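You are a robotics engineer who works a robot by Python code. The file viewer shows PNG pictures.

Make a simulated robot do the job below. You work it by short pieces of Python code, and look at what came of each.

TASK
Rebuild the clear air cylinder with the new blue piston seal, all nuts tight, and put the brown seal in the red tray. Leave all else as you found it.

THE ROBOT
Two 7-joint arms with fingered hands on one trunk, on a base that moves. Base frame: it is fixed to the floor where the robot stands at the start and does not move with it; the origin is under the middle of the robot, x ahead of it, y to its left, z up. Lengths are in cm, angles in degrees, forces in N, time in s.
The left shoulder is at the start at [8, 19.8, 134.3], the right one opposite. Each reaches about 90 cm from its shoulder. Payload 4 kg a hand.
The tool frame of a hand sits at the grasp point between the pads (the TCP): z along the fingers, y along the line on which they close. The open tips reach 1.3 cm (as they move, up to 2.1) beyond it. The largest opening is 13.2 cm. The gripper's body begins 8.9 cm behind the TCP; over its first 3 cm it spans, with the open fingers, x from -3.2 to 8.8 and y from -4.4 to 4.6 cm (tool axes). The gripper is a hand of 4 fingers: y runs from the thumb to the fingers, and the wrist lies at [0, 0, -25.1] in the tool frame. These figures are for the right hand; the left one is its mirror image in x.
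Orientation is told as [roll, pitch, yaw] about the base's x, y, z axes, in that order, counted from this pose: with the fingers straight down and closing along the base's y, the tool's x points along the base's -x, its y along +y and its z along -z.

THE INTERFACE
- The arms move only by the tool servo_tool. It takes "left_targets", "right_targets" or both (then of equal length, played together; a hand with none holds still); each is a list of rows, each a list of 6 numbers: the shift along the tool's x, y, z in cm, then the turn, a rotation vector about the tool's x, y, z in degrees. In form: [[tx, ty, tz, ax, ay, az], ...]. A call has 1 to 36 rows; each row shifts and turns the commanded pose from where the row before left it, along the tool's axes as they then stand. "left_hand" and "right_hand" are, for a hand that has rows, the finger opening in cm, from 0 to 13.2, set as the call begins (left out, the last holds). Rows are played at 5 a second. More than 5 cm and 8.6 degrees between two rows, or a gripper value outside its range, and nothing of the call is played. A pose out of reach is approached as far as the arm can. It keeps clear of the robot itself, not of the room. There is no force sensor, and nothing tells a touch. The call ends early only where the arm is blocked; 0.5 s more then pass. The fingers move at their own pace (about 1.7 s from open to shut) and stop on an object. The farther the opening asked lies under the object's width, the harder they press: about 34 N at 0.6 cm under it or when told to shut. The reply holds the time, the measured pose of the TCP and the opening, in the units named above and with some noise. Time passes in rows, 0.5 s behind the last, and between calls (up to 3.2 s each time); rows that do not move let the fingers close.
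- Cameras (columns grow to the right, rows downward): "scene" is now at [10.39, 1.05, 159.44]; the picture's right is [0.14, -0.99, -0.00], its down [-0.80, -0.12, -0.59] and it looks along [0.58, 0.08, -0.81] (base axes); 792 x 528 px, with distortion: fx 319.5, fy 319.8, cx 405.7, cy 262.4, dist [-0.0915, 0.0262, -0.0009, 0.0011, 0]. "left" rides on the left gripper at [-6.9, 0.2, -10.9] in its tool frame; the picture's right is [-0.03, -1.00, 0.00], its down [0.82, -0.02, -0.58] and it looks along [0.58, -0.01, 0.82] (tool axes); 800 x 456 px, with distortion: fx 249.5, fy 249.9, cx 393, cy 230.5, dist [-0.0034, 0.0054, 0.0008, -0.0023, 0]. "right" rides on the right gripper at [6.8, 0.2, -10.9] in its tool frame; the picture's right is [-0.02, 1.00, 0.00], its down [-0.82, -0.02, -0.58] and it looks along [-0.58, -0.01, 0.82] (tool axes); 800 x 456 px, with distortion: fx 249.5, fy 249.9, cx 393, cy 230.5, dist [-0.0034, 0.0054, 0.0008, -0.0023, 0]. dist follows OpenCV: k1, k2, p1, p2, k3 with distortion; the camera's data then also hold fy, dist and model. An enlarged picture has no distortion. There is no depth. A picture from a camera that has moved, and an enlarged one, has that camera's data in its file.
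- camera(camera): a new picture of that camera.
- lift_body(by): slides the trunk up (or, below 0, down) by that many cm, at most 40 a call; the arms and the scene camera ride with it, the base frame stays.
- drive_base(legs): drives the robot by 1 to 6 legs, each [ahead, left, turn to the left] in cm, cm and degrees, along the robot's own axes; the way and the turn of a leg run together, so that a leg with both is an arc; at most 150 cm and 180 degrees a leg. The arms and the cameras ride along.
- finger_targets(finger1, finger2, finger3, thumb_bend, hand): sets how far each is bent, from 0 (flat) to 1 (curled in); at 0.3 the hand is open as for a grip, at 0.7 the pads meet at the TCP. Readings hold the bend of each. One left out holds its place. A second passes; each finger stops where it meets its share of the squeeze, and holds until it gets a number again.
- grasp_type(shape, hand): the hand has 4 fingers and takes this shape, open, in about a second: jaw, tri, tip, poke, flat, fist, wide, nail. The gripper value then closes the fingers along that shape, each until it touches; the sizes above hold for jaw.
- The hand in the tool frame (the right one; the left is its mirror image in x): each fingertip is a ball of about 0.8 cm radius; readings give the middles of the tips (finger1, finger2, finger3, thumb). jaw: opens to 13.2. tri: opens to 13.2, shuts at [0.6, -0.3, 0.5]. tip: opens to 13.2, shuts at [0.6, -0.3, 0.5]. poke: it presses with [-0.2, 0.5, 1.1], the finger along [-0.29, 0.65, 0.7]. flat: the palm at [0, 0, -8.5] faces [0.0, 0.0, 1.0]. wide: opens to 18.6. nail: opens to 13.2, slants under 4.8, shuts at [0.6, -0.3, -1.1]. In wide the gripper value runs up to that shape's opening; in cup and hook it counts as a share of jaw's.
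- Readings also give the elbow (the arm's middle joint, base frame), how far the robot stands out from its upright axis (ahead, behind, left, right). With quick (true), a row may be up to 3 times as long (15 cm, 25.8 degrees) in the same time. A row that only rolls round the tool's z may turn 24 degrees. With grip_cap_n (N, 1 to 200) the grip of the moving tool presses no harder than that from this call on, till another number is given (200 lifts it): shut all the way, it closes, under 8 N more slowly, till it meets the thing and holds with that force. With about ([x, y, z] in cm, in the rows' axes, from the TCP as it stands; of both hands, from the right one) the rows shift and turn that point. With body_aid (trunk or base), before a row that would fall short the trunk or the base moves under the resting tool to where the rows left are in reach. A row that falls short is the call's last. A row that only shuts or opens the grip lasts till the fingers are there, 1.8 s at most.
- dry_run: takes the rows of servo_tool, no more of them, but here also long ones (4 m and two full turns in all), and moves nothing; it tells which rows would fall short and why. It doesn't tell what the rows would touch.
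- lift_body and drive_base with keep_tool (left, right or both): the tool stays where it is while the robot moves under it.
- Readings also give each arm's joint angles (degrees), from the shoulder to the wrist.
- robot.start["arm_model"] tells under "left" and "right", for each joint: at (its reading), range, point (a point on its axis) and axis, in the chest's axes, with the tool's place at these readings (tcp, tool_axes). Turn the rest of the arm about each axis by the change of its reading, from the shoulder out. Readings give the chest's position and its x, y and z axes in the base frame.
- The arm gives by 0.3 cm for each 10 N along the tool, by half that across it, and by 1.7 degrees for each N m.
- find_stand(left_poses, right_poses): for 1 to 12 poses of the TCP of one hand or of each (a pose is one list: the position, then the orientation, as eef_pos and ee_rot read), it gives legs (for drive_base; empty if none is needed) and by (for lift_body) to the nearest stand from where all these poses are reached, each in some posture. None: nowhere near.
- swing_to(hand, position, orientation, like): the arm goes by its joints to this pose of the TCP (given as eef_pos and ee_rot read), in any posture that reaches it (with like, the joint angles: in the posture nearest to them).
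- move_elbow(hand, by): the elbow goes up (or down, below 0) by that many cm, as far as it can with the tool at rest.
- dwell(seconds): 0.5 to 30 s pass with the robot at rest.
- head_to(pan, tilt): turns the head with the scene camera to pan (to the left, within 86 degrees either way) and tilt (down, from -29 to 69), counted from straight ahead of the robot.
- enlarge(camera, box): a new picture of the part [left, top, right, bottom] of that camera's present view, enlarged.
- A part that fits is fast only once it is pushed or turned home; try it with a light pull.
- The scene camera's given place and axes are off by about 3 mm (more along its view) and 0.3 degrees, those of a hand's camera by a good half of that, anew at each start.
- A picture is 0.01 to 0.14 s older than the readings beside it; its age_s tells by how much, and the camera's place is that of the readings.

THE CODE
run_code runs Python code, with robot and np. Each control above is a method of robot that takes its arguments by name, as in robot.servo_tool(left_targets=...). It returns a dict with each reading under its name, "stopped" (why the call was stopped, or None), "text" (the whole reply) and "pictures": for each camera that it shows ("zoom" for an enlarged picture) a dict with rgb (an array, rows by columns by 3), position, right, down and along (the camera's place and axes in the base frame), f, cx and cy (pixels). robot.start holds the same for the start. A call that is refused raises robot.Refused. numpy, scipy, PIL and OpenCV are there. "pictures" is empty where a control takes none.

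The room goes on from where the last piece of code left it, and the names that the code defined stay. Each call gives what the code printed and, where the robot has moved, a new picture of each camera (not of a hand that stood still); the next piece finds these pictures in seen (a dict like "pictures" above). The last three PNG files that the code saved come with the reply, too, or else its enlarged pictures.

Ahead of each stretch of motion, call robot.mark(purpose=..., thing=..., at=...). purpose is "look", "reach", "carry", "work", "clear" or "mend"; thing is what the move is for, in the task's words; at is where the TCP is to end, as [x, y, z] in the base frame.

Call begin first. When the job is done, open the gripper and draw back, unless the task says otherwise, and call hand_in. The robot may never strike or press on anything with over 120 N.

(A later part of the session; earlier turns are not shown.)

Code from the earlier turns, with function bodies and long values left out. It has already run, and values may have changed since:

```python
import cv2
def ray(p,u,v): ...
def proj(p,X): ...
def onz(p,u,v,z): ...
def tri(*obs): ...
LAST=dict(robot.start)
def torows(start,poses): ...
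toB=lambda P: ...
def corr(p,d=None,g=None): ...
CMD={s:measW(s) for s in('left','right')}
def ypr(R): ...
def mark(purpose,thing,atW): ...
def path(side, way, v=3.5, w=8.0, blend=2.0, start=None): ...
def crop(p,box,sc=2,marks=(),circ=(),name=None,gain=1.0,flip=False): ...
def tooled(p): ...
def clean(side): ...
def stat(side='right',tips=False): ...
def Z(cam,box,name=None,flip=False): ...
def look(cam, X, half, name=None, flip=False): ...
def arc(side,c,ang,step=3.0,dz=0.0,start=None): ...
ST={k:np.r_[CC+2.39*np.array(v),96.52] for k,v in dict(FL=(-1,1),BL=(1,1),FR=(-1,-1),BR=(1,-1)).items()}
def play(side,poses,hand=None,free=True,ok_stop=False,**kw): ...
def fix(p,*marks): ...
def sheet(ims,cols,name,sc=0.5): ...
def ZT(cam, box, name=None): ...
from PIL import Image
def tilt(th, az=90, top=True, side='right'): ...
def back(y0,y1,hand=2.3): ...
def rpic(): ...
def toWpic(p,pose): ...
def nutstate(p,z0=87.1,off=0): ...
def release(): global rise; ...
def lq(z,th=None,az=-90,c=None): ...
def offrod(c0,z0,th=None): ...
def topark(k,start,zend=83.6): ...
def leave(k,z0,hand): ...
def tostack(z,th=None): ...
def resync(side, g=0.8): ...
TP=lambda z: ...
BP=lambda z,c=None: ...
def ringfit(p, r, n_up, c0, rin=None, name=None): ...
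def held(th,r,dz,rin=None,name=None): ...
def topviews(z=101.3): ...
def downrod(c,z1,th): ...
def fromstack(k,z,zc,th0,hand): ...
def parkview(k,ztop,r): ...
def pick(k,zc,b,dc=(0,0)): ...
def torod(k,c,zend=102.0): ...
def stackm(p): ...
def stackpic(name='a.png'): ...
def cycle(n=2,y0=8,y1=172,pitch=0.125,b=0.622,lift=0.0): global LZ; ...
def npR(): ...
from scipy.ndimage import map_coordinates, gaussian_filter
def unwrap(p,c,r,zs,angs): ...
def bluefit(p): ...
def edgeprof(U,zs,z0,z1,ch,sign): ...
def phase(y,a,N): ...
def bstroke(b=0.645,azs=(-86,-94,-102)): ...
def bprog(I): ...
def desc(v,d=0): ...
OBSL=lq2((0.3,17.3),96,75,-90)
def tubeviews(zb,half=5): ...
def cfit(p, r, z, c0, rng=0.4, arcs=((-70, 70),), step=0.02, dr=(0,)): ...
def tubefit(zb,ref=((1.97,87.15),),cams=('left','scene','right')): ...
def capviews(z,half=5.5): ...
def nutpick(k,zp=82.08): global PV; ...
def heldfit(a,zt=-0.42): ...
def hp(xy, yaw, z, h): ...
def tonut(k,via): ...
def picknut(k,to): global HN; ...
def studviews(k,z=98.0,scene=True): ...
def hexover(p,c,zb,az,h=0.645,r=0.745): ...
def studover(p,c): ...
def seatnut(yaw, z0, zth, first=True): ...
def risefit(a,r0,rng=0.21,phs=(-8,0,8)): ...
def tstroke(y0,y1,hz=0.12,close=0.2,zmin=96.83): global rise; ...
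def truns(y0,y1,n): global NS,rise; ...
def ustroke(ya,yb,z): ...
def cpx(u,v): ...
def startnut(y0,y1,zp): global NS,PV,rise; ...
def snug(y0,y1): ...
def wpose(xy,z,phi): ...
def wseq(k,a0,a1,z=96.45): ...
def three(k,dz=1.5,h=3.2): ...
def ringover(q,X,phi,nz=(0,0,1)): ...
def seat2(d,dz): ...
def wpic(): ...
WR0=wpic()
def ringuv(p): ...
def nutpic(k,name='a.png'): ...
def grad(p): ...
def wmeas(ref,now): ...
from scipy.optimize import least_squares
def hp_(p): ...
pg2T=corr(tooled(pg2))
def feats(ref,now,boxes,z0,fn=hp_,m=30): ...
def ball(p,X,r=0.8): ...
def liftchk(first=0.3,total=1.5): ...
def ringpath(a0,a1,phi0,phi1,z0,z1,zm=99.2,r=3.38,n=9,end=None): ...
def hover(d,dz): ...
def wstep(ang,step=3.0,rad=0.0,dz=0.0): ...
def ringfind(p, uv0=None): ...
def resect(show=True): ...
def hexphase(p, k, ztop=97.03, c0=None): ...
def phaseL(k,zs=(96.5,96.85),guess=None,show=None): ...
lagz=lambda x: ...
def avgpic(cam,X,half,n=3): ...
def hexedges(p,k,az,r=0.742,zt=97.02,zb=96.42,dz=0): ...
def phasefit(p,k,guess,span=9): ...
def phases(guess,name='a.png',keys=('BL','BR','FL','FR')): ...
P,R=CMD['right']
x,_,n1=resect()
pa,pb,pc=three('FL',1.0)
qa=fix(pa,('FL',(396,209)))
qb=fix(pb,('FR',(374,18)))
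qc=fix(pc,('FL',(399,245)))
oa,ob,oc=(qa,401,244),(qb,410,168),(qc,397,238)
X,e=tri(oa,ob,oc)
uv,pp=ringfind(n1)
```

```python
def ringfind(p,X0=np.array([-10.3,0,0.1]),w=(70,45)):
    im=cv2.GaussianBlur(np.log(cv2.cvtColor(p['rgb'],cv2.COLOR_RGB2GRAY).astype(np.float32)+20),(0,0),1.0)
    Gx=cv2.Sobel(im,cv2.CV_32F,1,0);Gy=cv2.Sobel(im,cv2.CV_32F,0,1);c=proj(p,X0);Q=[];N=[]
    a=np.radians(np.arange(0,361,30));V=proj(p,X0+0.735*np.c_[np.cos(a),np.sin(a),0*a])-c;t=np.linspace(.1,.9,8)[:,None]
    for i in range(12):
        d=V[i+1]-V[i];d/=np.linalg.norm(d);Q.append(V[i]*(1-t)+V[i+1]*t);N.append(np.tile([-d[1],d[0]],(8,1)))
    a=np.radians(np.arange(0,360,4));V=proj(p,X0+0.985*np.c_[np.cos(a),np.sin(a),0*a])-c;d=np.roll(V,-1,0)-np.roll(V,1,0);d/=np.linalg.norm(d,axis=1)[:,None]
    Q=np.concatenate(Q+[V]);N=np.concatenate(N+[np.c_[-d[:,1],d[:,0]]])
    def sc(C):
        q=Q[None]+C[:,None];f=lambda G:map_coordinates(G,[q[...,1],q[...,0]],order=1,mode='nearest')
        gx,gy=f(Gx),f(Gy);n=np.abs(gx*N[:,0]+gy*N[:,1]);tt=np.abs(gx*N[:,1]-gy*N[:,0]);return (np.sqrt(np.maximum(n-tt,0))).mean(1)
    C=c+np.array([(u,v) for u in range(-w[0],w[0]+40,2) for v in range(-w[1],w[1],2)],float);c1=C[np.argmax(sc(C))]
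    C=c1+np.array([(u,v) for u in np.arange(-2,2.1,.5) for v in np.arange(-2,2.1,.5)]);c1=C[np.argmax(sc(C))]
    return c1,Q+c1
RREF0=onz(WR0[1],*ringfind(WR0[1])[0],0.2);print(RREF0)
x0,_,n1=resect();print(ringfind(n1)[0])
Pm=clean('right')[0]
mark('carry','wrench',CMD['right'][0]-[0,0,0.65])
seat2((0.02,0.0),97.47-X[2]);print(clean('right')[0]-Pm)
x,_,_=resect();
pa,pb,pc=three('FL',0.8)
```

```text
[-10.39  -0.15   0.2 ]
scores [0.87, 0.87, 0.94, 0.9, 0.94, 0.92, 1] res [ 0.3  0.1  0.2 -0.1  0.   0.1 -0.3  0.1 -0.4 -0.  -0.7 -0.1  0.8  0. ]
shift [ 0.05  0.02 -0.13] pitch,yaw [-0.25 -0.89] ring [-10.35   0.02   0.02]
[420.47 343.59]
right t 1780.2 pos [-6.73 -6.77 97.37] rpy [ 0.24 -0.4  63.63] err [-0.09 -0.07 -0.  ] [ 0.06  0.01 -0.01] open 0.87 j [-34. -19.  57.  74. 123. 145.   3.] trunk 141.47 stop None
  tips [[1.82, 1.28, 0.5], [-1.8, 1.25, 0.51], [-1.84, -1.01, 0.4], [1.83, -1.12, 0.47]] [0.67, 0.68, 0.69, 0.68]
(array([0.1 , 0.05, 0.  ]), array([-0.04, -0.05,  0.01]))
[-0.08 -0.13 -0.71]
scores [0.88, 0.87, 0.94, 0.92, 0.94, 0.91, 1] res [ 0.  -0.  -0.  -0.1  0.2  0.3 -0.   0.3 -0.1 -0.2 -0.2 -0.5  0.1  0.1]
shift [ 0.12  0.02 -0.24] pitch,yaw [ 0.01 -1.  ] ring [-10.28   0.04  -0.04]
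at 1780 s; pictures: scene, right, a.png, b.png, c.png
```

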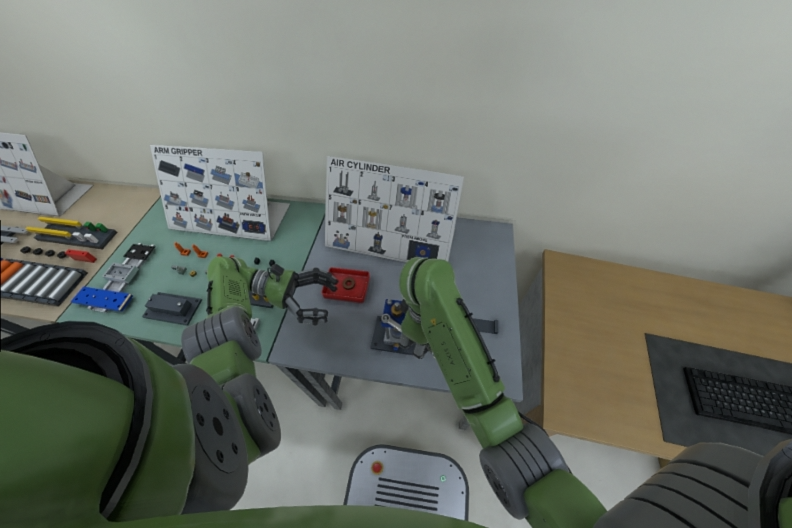

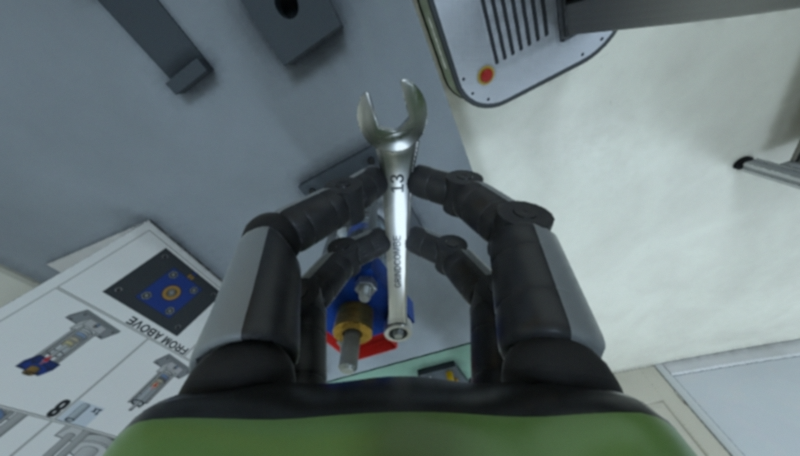

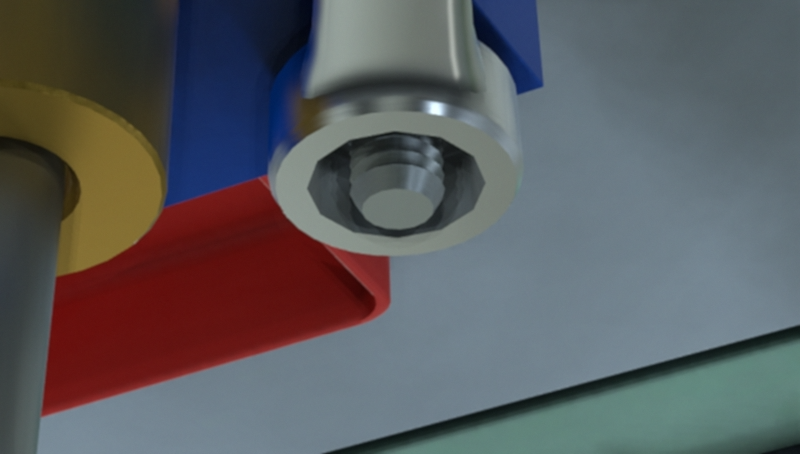

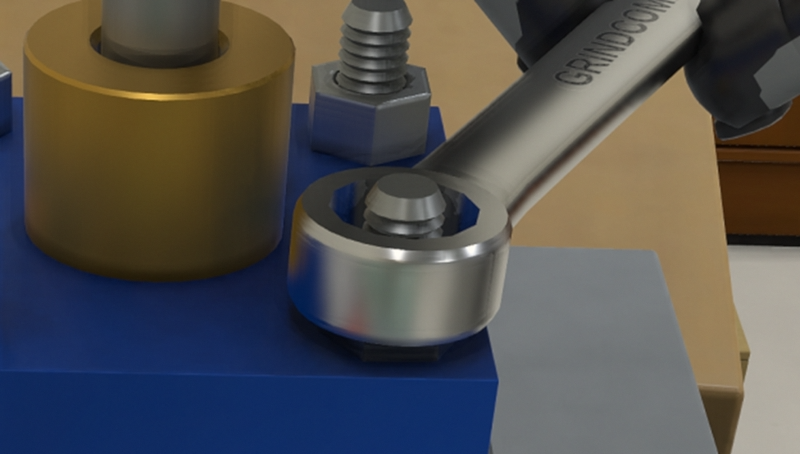

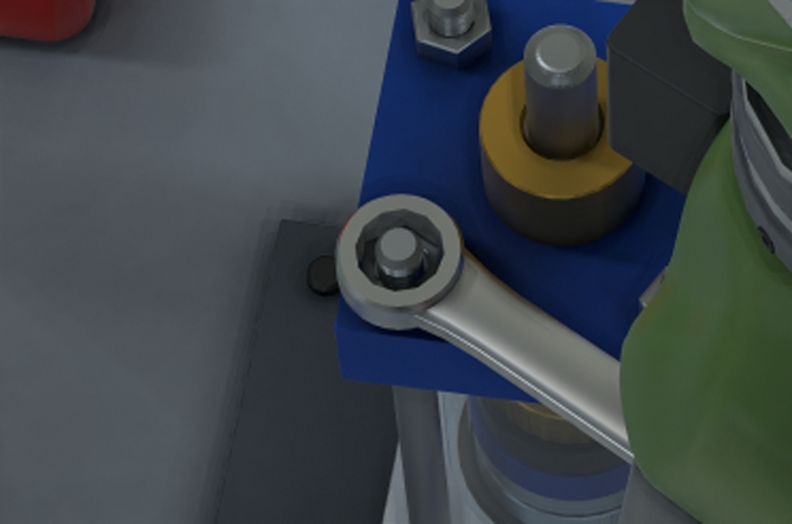

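```python
RING=np.array([-10.15,0.04,0.0]);RZ0=0.02
resync('right',0.6)
piv=(CMD['right'][0]+CMD['right'][1]@RING)[:2];print(piv,ypr(CMD['right'][1]))
mark('work','nut',arc('right',piv,-79,79)[-1][0])
def wphi(x): return (ypr(clean('right')[1])[2]-180+300)%360-300-(x[4]+1.4)
em,x=wstep(-46,dz=-0.1);print(wphi(x))
em,x=wstep(-22,rad=0.6*em[0],dz=-0.4*np.clip(lagz(x),-.2,.2));print(wphi(x))
if em[1]>-0.65: em,x=wstep(-6,2.0,rad=0.5*em[0]);print(wphi(x))
nutpic('FL');
```

```text
[-2.26  2.41] [ 0.19 -0.35 63.62]
phi cmd -162.4 e [0.01 0.19 0.08] e2 [-0.09  0.14  0.09] r [-0.15 -0.08 -0.35] tips [0.19, 0.36, -0.46, -0.66]
shift [-0.22 -0.47 -0.31] pitch,yaw [-0.06  0.08] ring [-10.61  -0.64  -0.12]
-163.5144238533002
phi cmd -184.4 e [ 0.   -0.17  0.07] e2 [ 0.1  -0.11  0.01] r [ 0.3  -0.43 -0.16] tips [0.42, 0.24, -0.46, -0.36]
shift [-0.15 -0.34 -0.25] pitch,yaw [-0.05  0.06] ring [-10.55  -0.51  -0.06]
-185.67937544195792
phi cmd -190.4 e [-0.01 -0.02 -0.01] e2 [0.05 0.03 0.03] r [ 0.17 -0.11 -0.55] tips [0.42, 0.24, -0.46, -0.36]
shift [-0.23 -0.51 -0.32] pitch,yaw [-0.06  0.09] ring [-10.62  -0.68  -0.14]
-191.3179447001222
at 1787 s; pictures: scene, right, a.png
```

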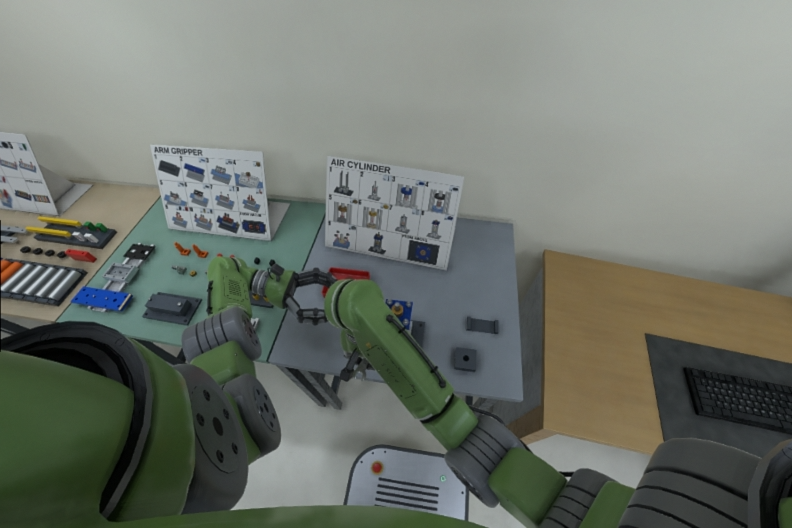

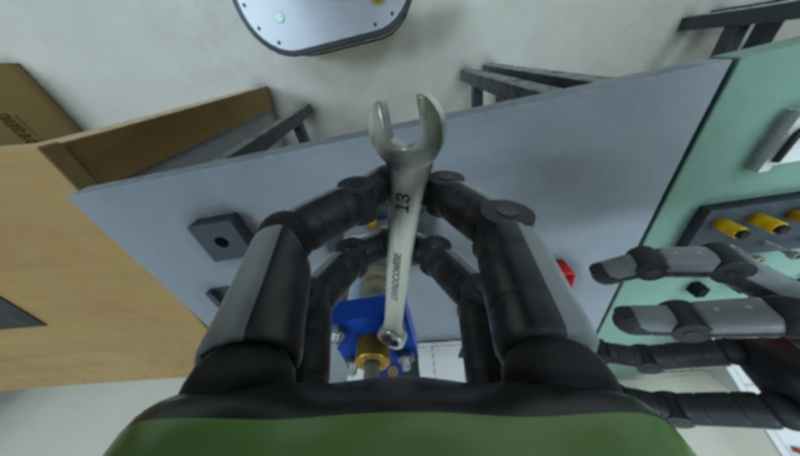

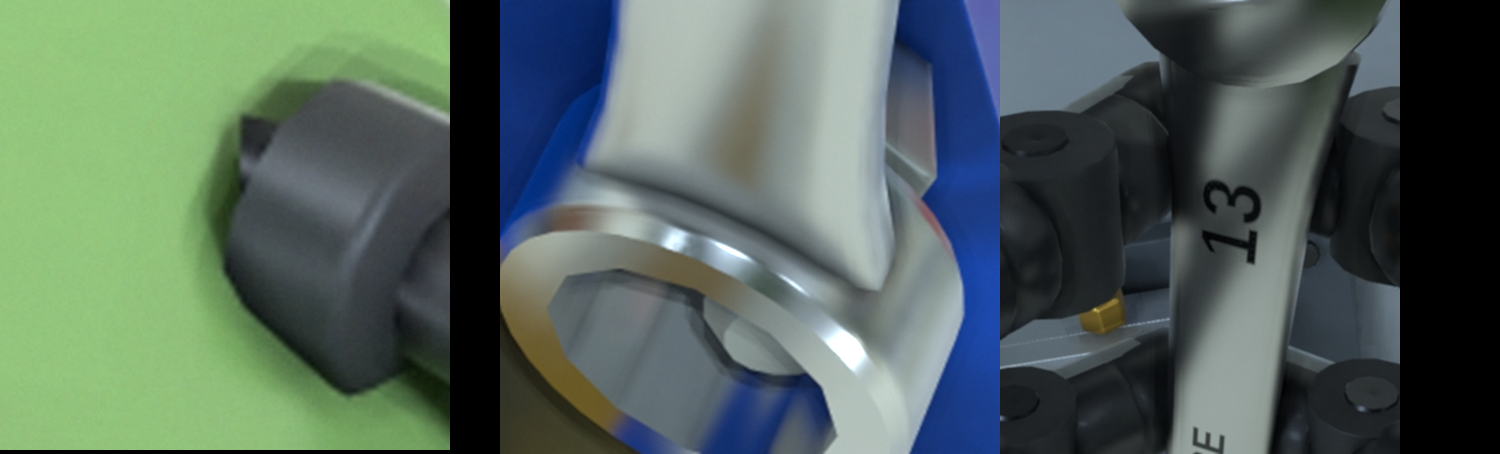

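```python
stat('right',True)
pb=look('left',np.array([-4,2.5,97.5]),4,'b.png')
pb2=look('left',np.array([-9,3.5,97.5]),10,'c.png')
pa=Z('right',[310,255,480,352])
pa2=Z('right',[310,80,500,215])
sheet([pa2['rgb'],pa['rgb']],1,'a.png',1)
```

```text
right t 1787.0 pos [-12.24   4.18  97.35] rpy [ 0.01 -0.46 -9.83] err [ 0.01 -0.02  0.01] [-0.19 -0.08  0.55] open 0.0 j [-52.  -2.  35.  83. 114. 154.  86.] trunk 141.59 stop None
  tips [[1.88, 0.42, 0.35], [-1.84, 0.24, 0.3], [-1.79, -0.46, 0.35], [1.84, -0.36, 0.37]] [0.72, 0.72, 0.72, 0.7]
at 1787 s; pictures: b.png, c.png, a.png
```

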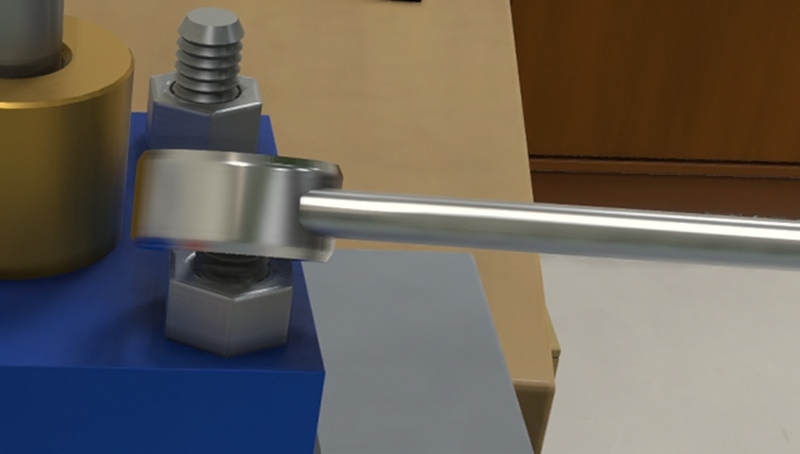

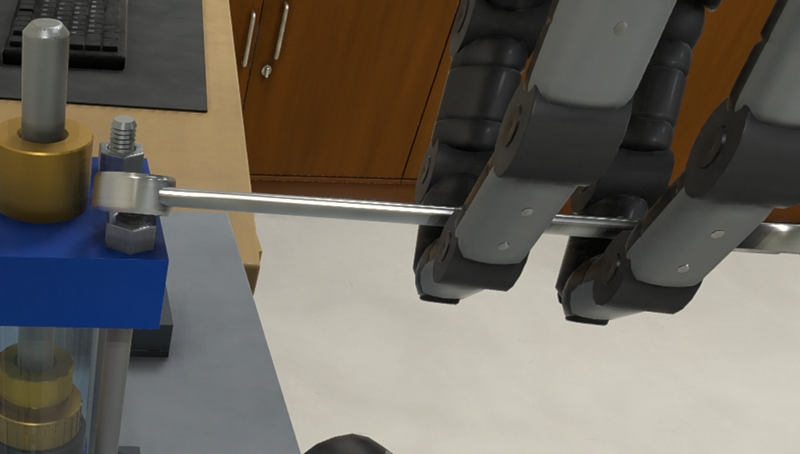

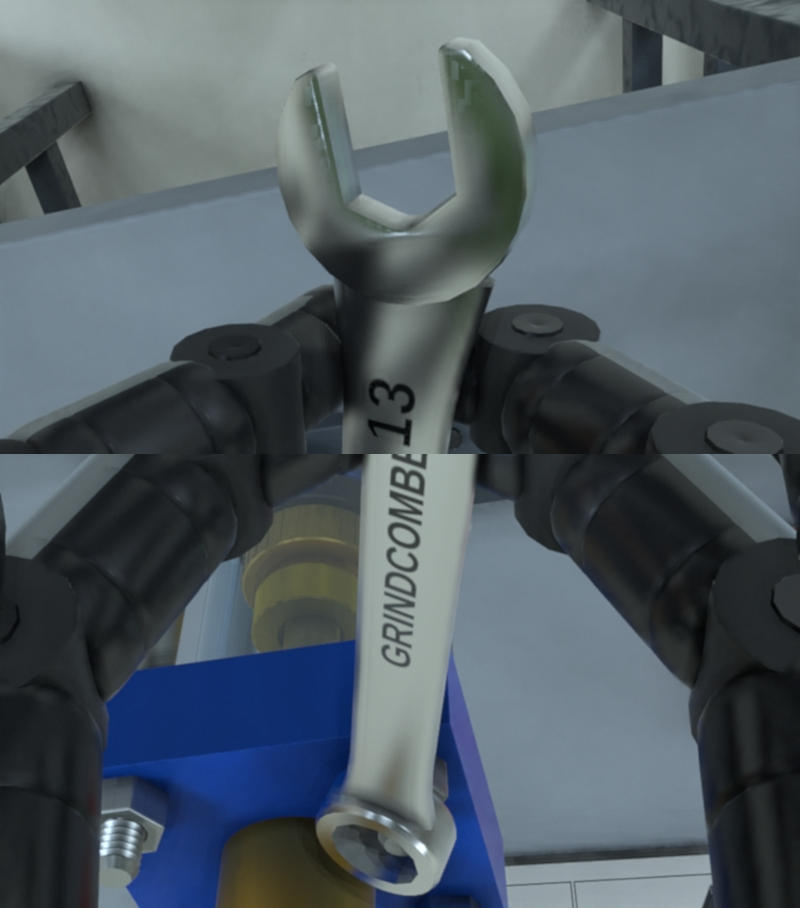

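```python
P,R=clean('right')
p_=look('left',ST['FL']+[0,0,0.4],1.7);az,d=phasefit(p_,'FL',24,15);print('FL phase',az)
crop(p_,(150,0,650,454),2,circ=[proj(p_,list(e))+d for e in hexedges(p_,'FL',az)],gain=1.5,name='b.png')
# wrench pose from the right camera: known marks on its top face
n0=ZT('right',[300,60,500,360]);Image.fromarray(n0['rgb']).save('a.png');print(n0['rgb'].shape)
paT=corr(tooled(pa));pa2T=corr(tooled(pa2))
print('ref', [onz(pg2T,u,v,0.32) for u,v in ((403,106),(403,135),(400,277),(400,414))])
pr_=ZT('right',[350,300,440,352],'c.png')
```

```text
FL phase 26.25
(454, 800, 3)
ref [array([2.08, 0.15, 0.32]), array([1.55, 0.15, 0.32]), array([-1.43,  0.04,  0.32]), array([-5.22, -0.02,  0.32])]
at 1787 s; pictures: b.png, a.png, c.png
```

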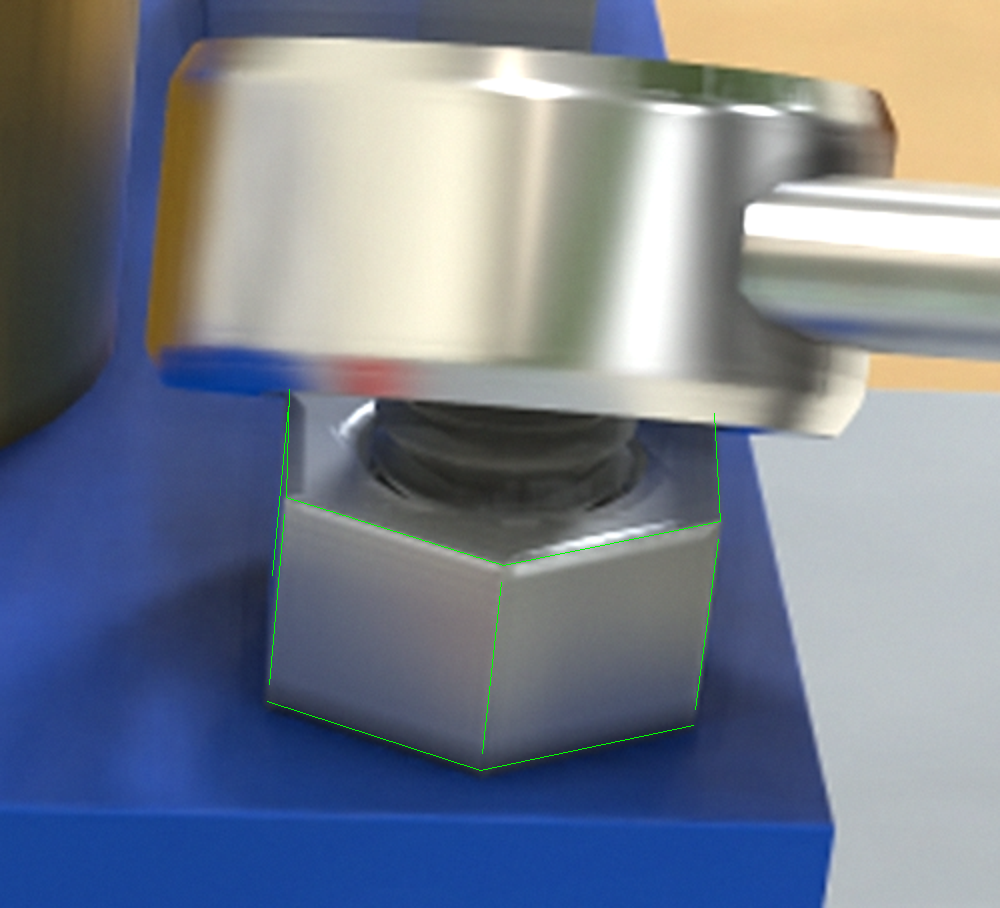

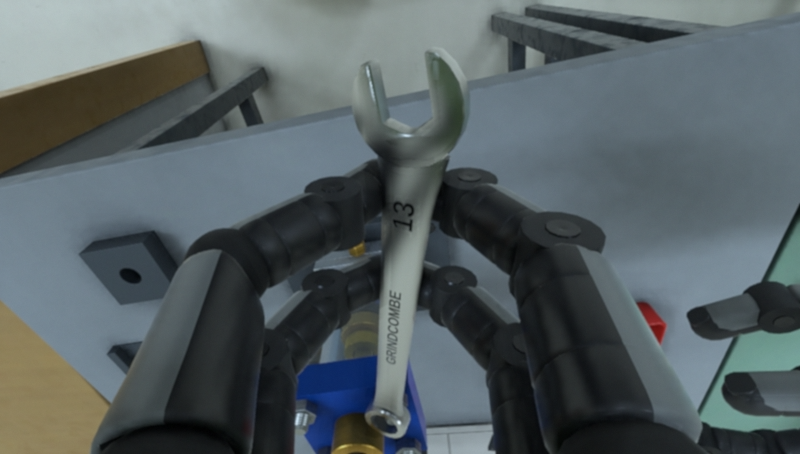

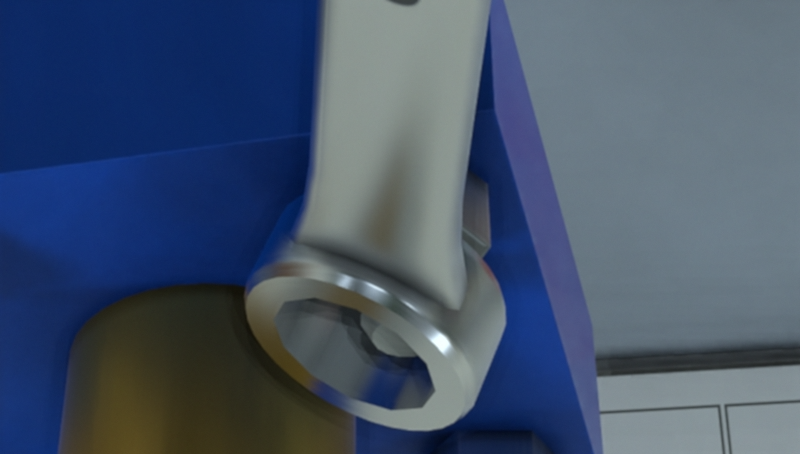

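```python
o1,d1=ray(pb2,200,200);o2,d2=ray(pb2,400,213.5);nrm=np.cross(d1,d2);nrm/=np.linalg.norm(nrm);nrm*=np.sign(nrm[2]);print('normal',nrm)
def onplane(p,u,v,h):
    o,d=ray(p,u,v);return o+d*((o1-o)@nrm+h)/(d@nrm)-h*nrm
P,R=clean('right')
AX={'3':onplane(pa2,392,395,0.3),'E':onplane(pa,410,12,0.3),'G':onplane(pa,396,197,0.3),'ring':onplane(pa,372,397,0.46)}
for k,X in AX.items(): print(k,X,R.T@(X-P),np.linalg.norm(X-AX['ring']))
d=AX['3']-AX['ring'];print('phi',np.degrees(np.arctan2(d[1],d[0])),'rise',np.degrees(np.arctan2(d[2],np.hypot(*d[:2]))))
stat('left',True)
pl=ZT('left',[160,140,400,276],'a.png');pl2=ZT('left',[400,140,640,276],'b.png')
print(OBSL)
```

```text
normal [-0.04 -0.37  0.93]
3 [-13.98   4.98  98.21] [ 1.84  0.5  -0.88] 12.34741741441649
E [-10.34   4.05  97.97] [-1.9   0.2  -0.61] 8.579522638031142
G [-6.96  3.22 97.77] [-5.37 -0.04 -0.39] 5.100893419423299
ring [-2.04  1.93 97.45] [-10.44  -0.47  -0.02] 0.0
phi 165.69085455280413 rise 3.5307769141023035
left t 1787.0 pos [ 0.31 17.56 97.92] rpy [ -0.08 -75.2  -89.94] err [0.01 0.09 0.01] [-0.15  0.02 -0.01] open 7.2 j [  38.   19.   35.   14.  133. -164.   40.] trunk 141.59 stop None
  tips [[-1.76, 4.37, 0.56], [1.77, 4.33, 0.55], [1.84, -4.34, 0.49], [-1.8, -4.39, 0.55]] [0.48, 0.48, 0.48, 0.48]
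(array([ 0.3 , 17.44, 97.9 ]), array([[-0.  ,  1.  ,  0.  ],
       [ 0.26,  0.  , -0.97],
       [-0.97,  0.  , -0.26]]))
at 1787 s; pictures: a.png, b.png
```

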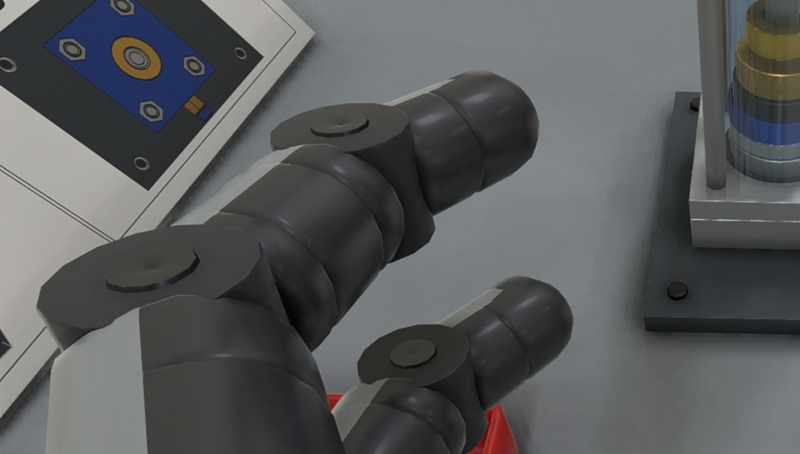

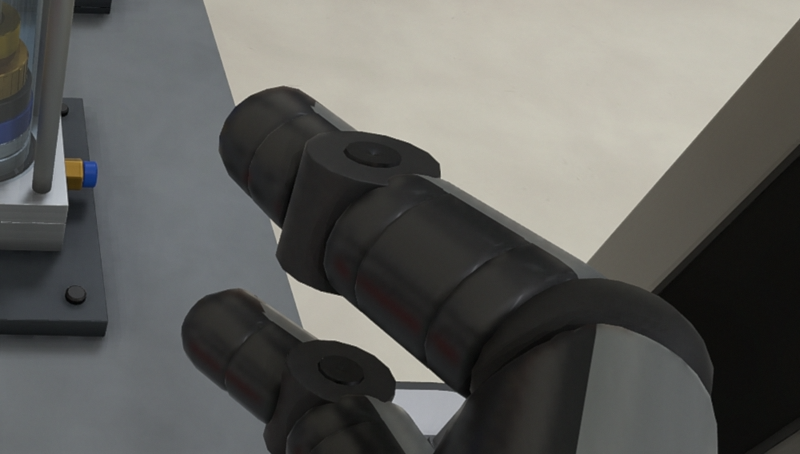

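```python
def knuckle(p,a,b):
    f=lambda q:np.r_[proj(p,q)-a,proj(p,q+[3.6,0,0])-b]
    o=least_squares(f,np.array([-2.7,5,-2.]));return o.x,np.round(o.fun,1)
print(knuckle(pl,np.array([339,124]),np.array([413,353])))
print(knuckle(pl2,np.array([372,153]),np.array([340,369])))
print(knuckle(pl,np.array([480,126]),np.array([526,322])))
o,dv=ray(pl,151,266);print('middle knuckle',o+dv*(-2.85-o[0])/dv[0])
hd=np.r_[d[:2]/np.linalg.norm(d[:2]),0];azL=np.degrees(np.arctan2(hd[1],hd[0]))+90;print(azL)
RL=tilt(90,azL,True,'left');print(RL,ypr(RL))
```

```text
(array([-2.58,  5.39, -1.25]), array([ 2.9, -0.9, -3.6,  1. ]))
(array([-1.98, -5.54, -0.39]), array([ 17.2,   5.9, -20.3,  -6.9]))
(array([-1.76,  4.35,  0.64]), array([ 4.1, -0.8, -4.8,  0.9]))
middle knuckle [-2.85  5.39 -4.87]
255.69085455280413
code359:10: UserWarning: Gimbal lock detected. Setting third angle to zero since it is not possible to uniquely determine all angles.
  RL=tilt(90,azL,True,'left');print(RL,ypr(RL))
[[ 0.    0.97 -0.25]
 [ 0.   -0.25 -0.97]
 [-1.    0.   -0.  ]] [-104.31  -90.      0.  ]
at 1787 s; pictures: none, as the robot has not moved
```

```python
import warnings;warnings.filterwarnings('ignore')
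cax=AX['ring']+hd*10.35
back=-RL[:,2]
def LP(top,out=0.0): return (np.r_[cax[:2],top-2.62]+back*(out-0.6),RL)
print(cax,LP(97.3)[0])
resync('left',0.8)
psL=path('left',[LP(96.8,8.5),LP(96.8,4.5)],v=2.0,w=5,blend=2)
psL2=path('left',[LP(96.8,0),LP(97.3,0)],v=0.8,w=5,blend=1,start=psL[-1])
print(len(psL),len(psL2));print(robot.dry_run(left_targets=torows(CMD['left'],psL+psL2))['text'])
for p_,R_ in psL: print(p_,p_+R_@[-1.8,4.4,0.55],p_+R_@[-1.8,-4.4,0.55])
```

```text
[-12.07   4.49  97.45] [-12.22   3.91  94.68]
11 8
left hand would fall short: row 3, 4, 5, 6, 7, 8 (row 3: joint 4, 6 at its end (1 is at the shoulder); short by 0.7 cm and 1.0 degrees; the last pose is in reach with the trunk moved by -35.0 cm; with body_aid the robot looks for a place from which the rows are in reach)
left fingertips at the last pose, as now bent (base frame): [[55.6, 13.4, 96.4], [55.4, 13.5, 92.8], [49.4, 19.7, 92.8], [49.4, 19.7, 96.4]]
[-0.01 17.34 97.81] [ 4.38 16.33 99.42] [-4.42 16.4  99.43]
[-1.1  16.78 97.42] [ 3.27 15.7  99.04] [-5.52 16.   99.07]
[-2.66 15.98 96.86] [ 1.68 14.8  98.5 ] [-7.1  15.42 98.56]
[-4.23 15.17 96.3 ] [ 0.07 13.89 97.96] [-8.68 14.85 98.03]
[-5.8  14.37 95.73] [-1.54 12.99 97.43] [-10.24  14.28  97.5 ]
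[-7.36 13.56 95.17] [-3.15 12.09 96.9 ] [-11.8   13.7   96.96]
[-8.9  12.73 94.62] [-4.74 11.18 96.39] [-13.32  13.1   96.42]
[-10.05  11.55  94.27] [-5.91  9.94 96.06] [-14.45  12.07  96.07]
[-10.68   9.92  94.18] [-6.56  8.3  95.98] [-15.08  10.48  95.98]
[-11.     8.68  94.18] [-6.87  7.06 95.98] [-15.4    9.24  95.98]
[-11.1    8.27  94.18] [-6.98  6.65 95.98] [-15.5    8.82  95.98]
at 1787 s; pictures: scene
```

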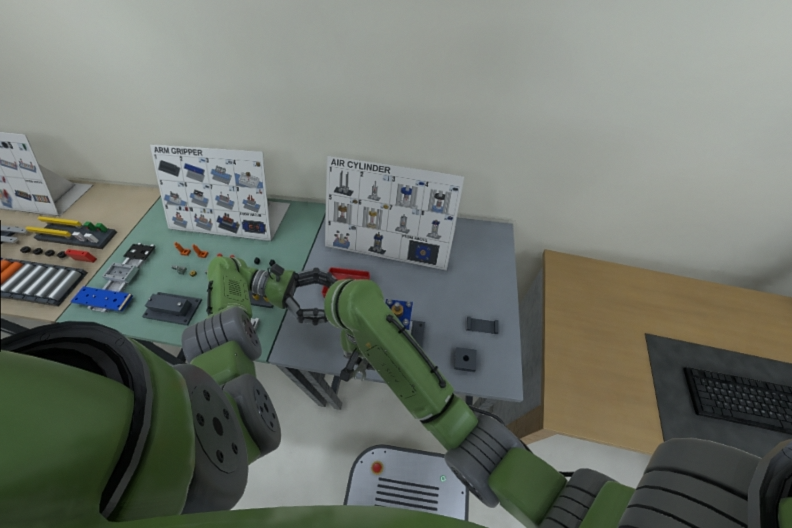

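```python
def dr(poses,side='left'): return robot.dry_run(**{side+'_targets':torows(CMD[side],poses)})['text'].split('\n')[0]
am=robot.start['arm_model']['left'];print(am if len(str(am))<2500 else str(am)[:2500])
for th in (90,85,80):
  for az in (255.7,270,285):
    RLx=tilt(th,az,True,'left');T=(np.r_[cax[:2],94.7]+RLx[:,2]*0.6,RLx);T0=(T[0]-RLx[:,2]*4.5,RLx)
    print(th,az,dr([T0])[:150],'|',dr([T])[:150])
```

```text
{'at': [-15.61, -40.11, 69.79, 83.58, 118.72, 149.35, -135.66], 'range': [[-107.0, 107.0], [-66.0, 124.0], [-26.0, 95.0], [2.0, 147.0], [-164.0, 164.0], [-164.0, 164.0], [-172.0, 172.0]], 'point': [[7.86, 19.76, 10.03], [7.87, 19.76, 0.02], [-2.54, 22.67, -12.83], [8.5, 19.59, -25.63], [18.51, 16.79, -25.07], [36.86, 11.66, -16.86], [36.87, 11.66, -23.86]], 'axis': [[-0.001, 0.0, 1.0], [-0.2691, -0.9631, -0.0002], [-0.2691, -0.9631, -0.0002], [-0.2691, -0.9631, -0.0002], [-0.8844, 0.2472, -0.3959], [-0.6199, 0.6052, 0.4994], [-0.0011, 0.0001, 1.0]], 'slides': [False, False, False, False, False, False, False], 'tcp': [36.89, 11.66, -41.99], 'tool_axes': [[-1.0, -0.0002, -0.0011], [-0.0002, 1.0, -0.0001], [0.0011, -0.0001, -1.0]]}
90 255.7 left hand would fall short: row 1 (row 1: joint 4, 6 at its end (1 is at the shoulder); short by 11.3 cm and 15.0 degrees; the last pose is in reach w | left hand would fall short: row 1 (row 1: joint 4, 6 at its end (1 is at the shoulder); short by 12.9 cm and 14.0 degrees; the last pose is in reach w
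90 270 left hand would fall short: row 1 (row 1: joint 4, 6 at its end (1 is at the shoulder); short by 8.0 cm and 8.0 degrees; the last pose is in reach wit | every row is in reach
90 285 every row is in reach | every row is in reach
85 255.7 left hand would fall short: row 1 (row 1: joint 4, 6 at its end (1 is at the shoulder); short by 10.8 cm and 13.0 degrees; the last pose is in reach w | left hand would fall short: row 1 (row 1: joint 4, 6 at its end (1 is at the shoulder); short by 10.5 cm and 10.0 degrees; the last pose is in reach w
85 270 every row is in reach | every row is in reach
85 285 every row is in reach | every row is in reach
80 255.7 left hand would fall short: row 1 (row 1: joint 4, 6 at its end (1 is at the shoulder); short by 10.0 cm and 10.0 degrees; the last pose is in reach w | every row is in reach
80 270 every row is in reach | every row is in reach
80 285 every row is in reach | every row is in reach
at 1787 s; pictures: scene
```

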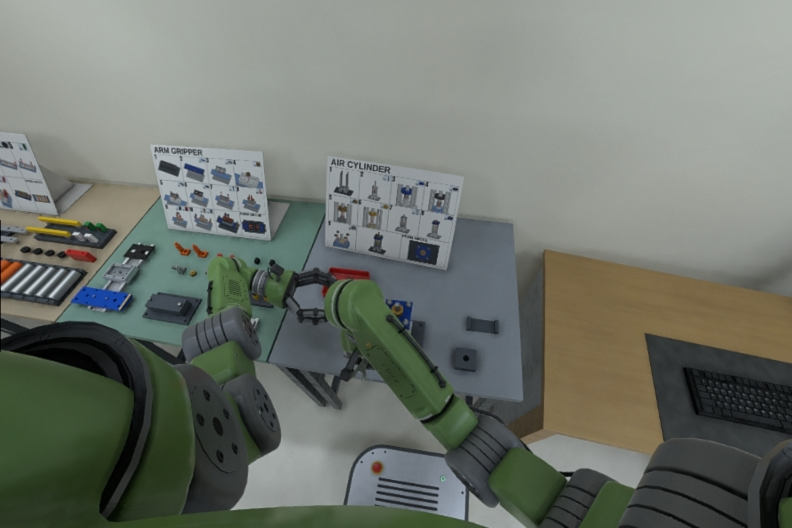

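```python
def LP(top,out=0.0,th=90,az=258):
    R0=tilt(90,az,True,'left');R=tilt(th,az,True,'left')
    tip=np.r_[cax[:2],top-0.82]-R0[:,2]*(out-0.6)     # middle between the upper rails
    return (tip-R@np.array([-1.8,0,0]),R)
cands={}
for nm,way in {'A':[LP(97.2,9,75,268),LP(96.8,4.5,88,258)],'B':[LP(97.2,7.5,76,266),LP(96.8,4,90,258)],'C':[LP(97.2,7,78,270),LP(96.8,3.5,88,260)],'D':[LP(96.8,8,82,272),LP(96.8,4,90,262)]}.items():
    a=path('left',way,v=2.0,w=5,blend=2);b=path('left',[LP(96.8,0),LP(97.3,0)],v=0.8,w=3,blend=1,start=a[-1]);cands[nm]=(a,b)
    print(nm,len(a),len(b),dr(a+b)[:220])
```

```text
A 12 8 left hand would fall short: row 8, 9, 10, 11 (row 8: joint 4, 6 at its end (1 is at the shoulder); short by 1.4 cm and 2.0 degrees; the last pose is in reach with the trunk moved by -35.0 cm; with body_aid the robot look
B 13 7 left hand would fall short: row 9, 10, 11, 12 (row 9: joint 4, 6 at its end (1 is at the shoulder); short by 1.2 cm and 3.0 degrees; the last pose is in reach with the trunk moved by -35.0 cm; with body_aid the robot loo
C 12 7 left hand would fall short: row 9, 10, 11 (row 9: joint 4, 6 at its end (1 is at the shoulder); short by 0.6 cm and 2.0 degrees; the last pose is in reach with the trunk moved by -35.0 cm; with body_aid the robot looks f
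D 12 7 left hand would fall short: row 7, 8, 9, 10, 11 (row 7: joint 4, 6 at its end (1 is at the shoulder); short by 1.0 cm and 1.0 degrees; the last pose is in reach with the trunk moved by -35.0 cm; with body_aid the robot l
at 1787 s; pictures: scene
```

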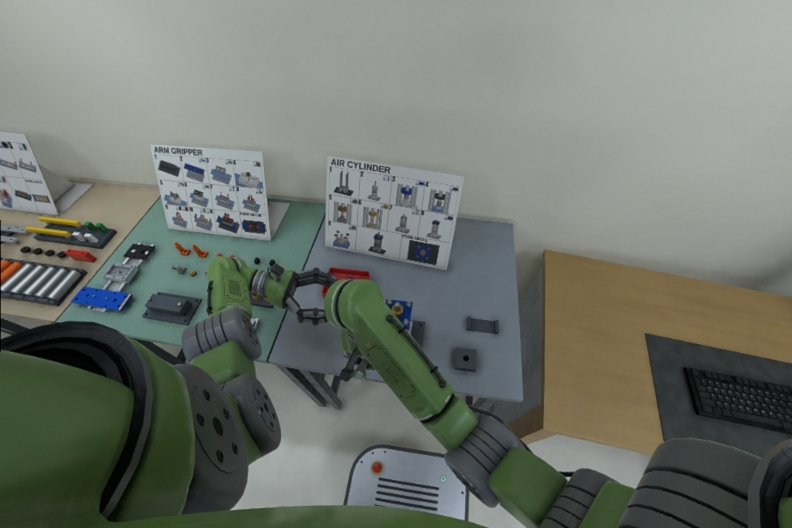

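```python
for nm,way,w in (('E',[LP(97.2,7,75,270),LP(96.8,3.5,90,260)],1.5),('F',[LP(97.2,8,78,285),LP(96.8,5,90,280),LP(96.8,3.5,90,260)],3),('G',[LP(97.2,8,80,285),LP(96.8,4.5,90,275),LP(96.8,3.5,90,262)],2.5),('H',[LP(97.2,7,76,270),LP(96.8,3.5,85,262)],2.5)):
    a=path('left',way,v=2.0,w=w,blend=2);az=way[-1][1][:,2];azd=np.degrees(np.arctan2(az[1],az[0]))%360;thd=np.degrees(np.arccos(-az[2]))
    b=path('left',[LP(96.8,0,thd,azd),LP(97.3,0,thd,azd)],v=0.8,w=3,blend=1,start=a[-1]);cands[nm]=(a,b)
    print(nm,len(a),len(b),dr((a+b)[:36])[:220])
```

```text
E 22 6 every row is in reach
F 21 6 every row is in reach
G 21 6 every row is in reach
H 14 6 every row is in reach
at 1787 s; pictures: scene
```

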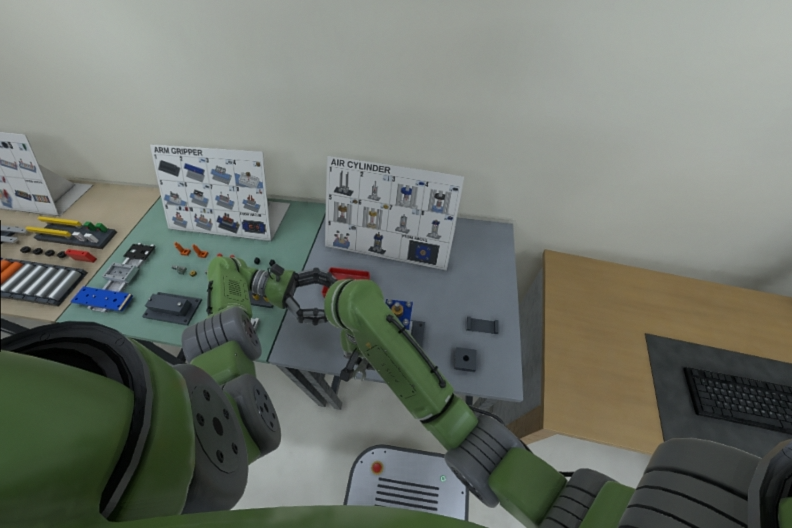

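```python
AZL=260
a=path('left',[LP(97.2,7.5,75,270),LP(96.8,4.5,90,AZL)],v=2.0,w=1.5,blend=2)
b=path('left',[LP(96.8,0,90,AZL),LP(97.3,0,90,AZL)],v=0.8,w=3,blend=1,start=a[-1])
t_=dr(a+b);print(t_);assert 'every row' in t_
mark('mend','wrench',LP(97.3,0,90,AZL)[0])
play('left',a)
stat('left',True);stat('right')
pl=look('left',np.r_[cax[:2],97.5],10,'a.png')
pa=Z('right',[300,60,640,360],'b.png')
```

```text
every row is in reach
left t 1792.0 pos [-11.05   8.9   93.44] rpy [ -1.76 -82.33 -92.98] err [ 0.26  0.42 -0.56] [ 5.72 -0.56  3.93] open 7.2 j [  38.   -7.   59.    2.  129. -163.   27.] trunk 141.67 stop None
  tips [[-1.76, 4.37, 0.56], [1.77, 4.33, 0.55], [1.84, -4.34, 0.49], [-1.8, -4.39, 0.55]] [0.48, 0.48, 0.48, 0.48]
right t 1792.0 pos [-12.24   4.18  97.35] rpy [ 0.01 -0.46 -9.83] err [ 0.01 -0.02  0.01] [-0.19 -0.08  0.55] open 0.0 j [-52.  -2.  35.  83. 114. 154.  86.] trunk 141.67 stop None
at 1792 s; pictures: scene, left, a.png, b.png
```

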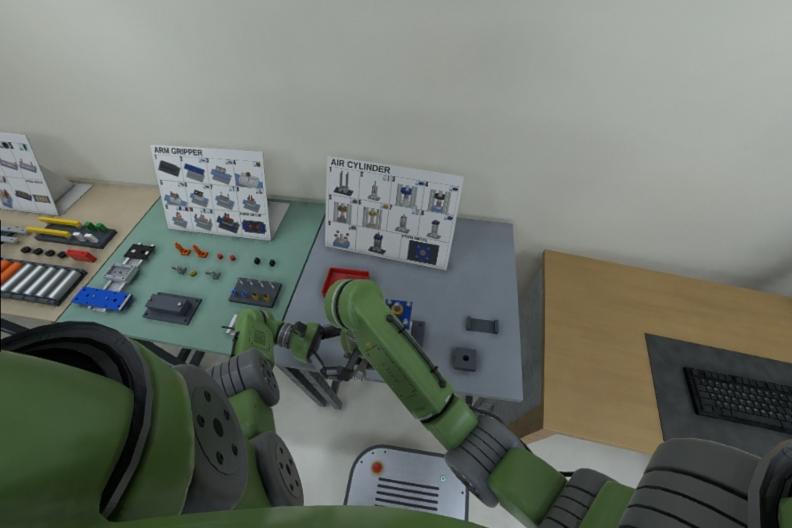

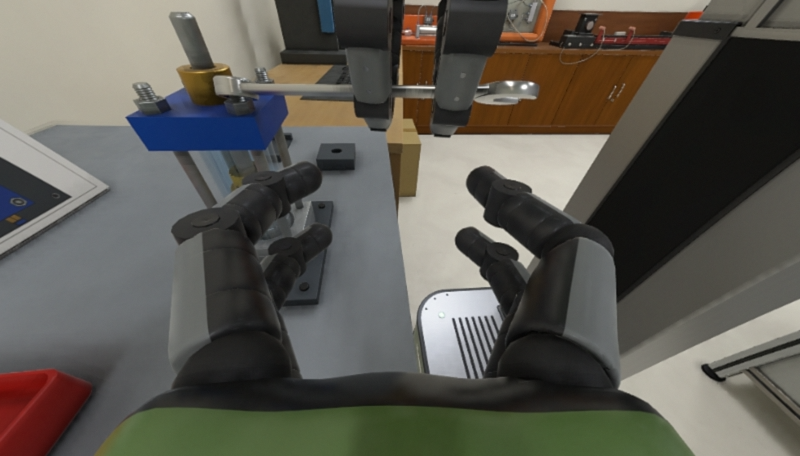

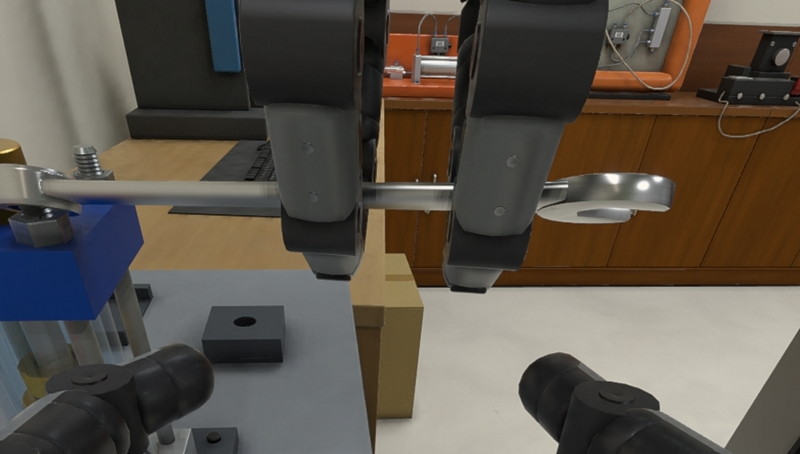

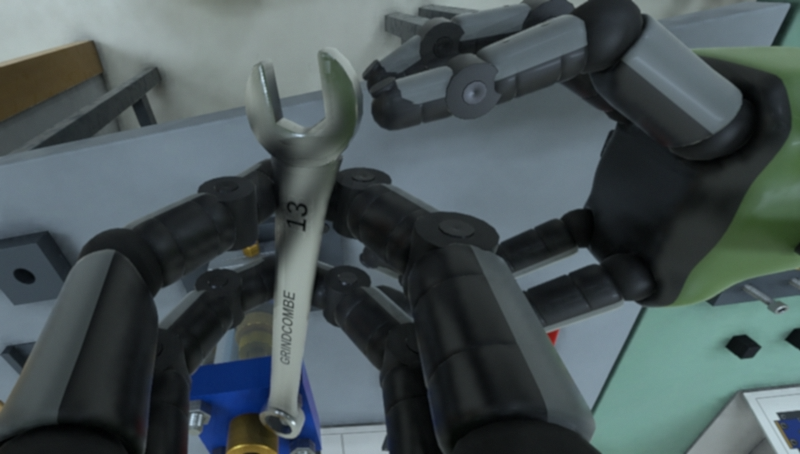

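```python
print(LAST['text'][:900])
t_=robot.dry_run(left_targets=[[0,0,0,0,0,0]])['text'];print(t_)
tl=np.array(LAST['left_fingertips'])
for nm,(P_,R_) in (('clean',clean('left')),('CMD',CMD['left']),('asked',a[-1])):
    print(nm,[np.round(toB(P_+R_@t),1).tolist() for t in tl])
P_,R_=clean('left');print(P_,R_)
```

```text
t: 1792.0
left_eef_pos: [56.45, 20.66, 93.53]
left_ee_rot: [-1.9, -82.5, -124.1]
left_opening: 7.2
left_shape: jaw
left_bend: [0.48, 0.48, 0.48, 0.48]
left_fingertips: [[-1.76, 4.37, 0.56], [1.77, 4.33, 0.55], [1.84, -4.34, 0.49], [-1.8, -4.39, 0.55]]
left_joint angles: [37.6, -7.0, 59.4, 2.3, 129.4, -163.2, 26.7]
left_elbow: [48.33, 38.39, 117.46]
right_eef_pos: [52.89, 17.21, 97.35]
right_ee_rot: [0.0, -0.6, -41.1]
right_opening: 0.0
right_shape: jaw
right_bend: [0.72, 0.72, 0.72, 0.7]
right_fingertips: [[1.88, 0.42, 0.35], [-1.84, 0.24, 0.3], [-1.79, -0.46, 0.35], [1.84, -0.36, 0.37]]
right_joint angles: [-52.0, -1.8, 34.6, 82.6, 114.2, 154.2, 86.3]
right_elbow: [25.37, 6.95, 112.37]
left joints allow a turn about the tool's z of: [0.0, 0.0]
trunk travel left (down, up): [-82.4, 1.6]
robot x, y, heading: [17.86, 24.06, -30.7]
stands out: [42.7, 27.5, 47.5, 29.1]
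chest position: [18.22
every row is in reach
left fingertips at the last pose, as now bent (base frame): [[59.6, 17.5, 95.3], [59.7, 17.9, 91.7], [52.7, 23.1, 91.8], [52.5, 22.7, 95.3]]
clean [[59.6, 17.5, 95.1], [59.8, 17.9, 91.6], [52.8, 23.0, 91.6], [52.5, 22.6, 95.2]]
CMD [[59.0, 17.2, 95.7], [59.0, 17.3, 92.2], [52.4, 22.9, 92.1], [52.3, 22.8, 95.8]]
asked [[58.8, 17.1, 95.9], [58.8, 17.1, 92.4], [52.3, 22.9, 92.3], [52.2, 22.8, 96.0]]
[-11.05   8.9   93.44] [[ 0.01  1.   -0.08]
 [ 0.13 -0.08 -0.99]
 [-0.99 -0.   -0.13]]
at 1792 s; pictures: scene
```

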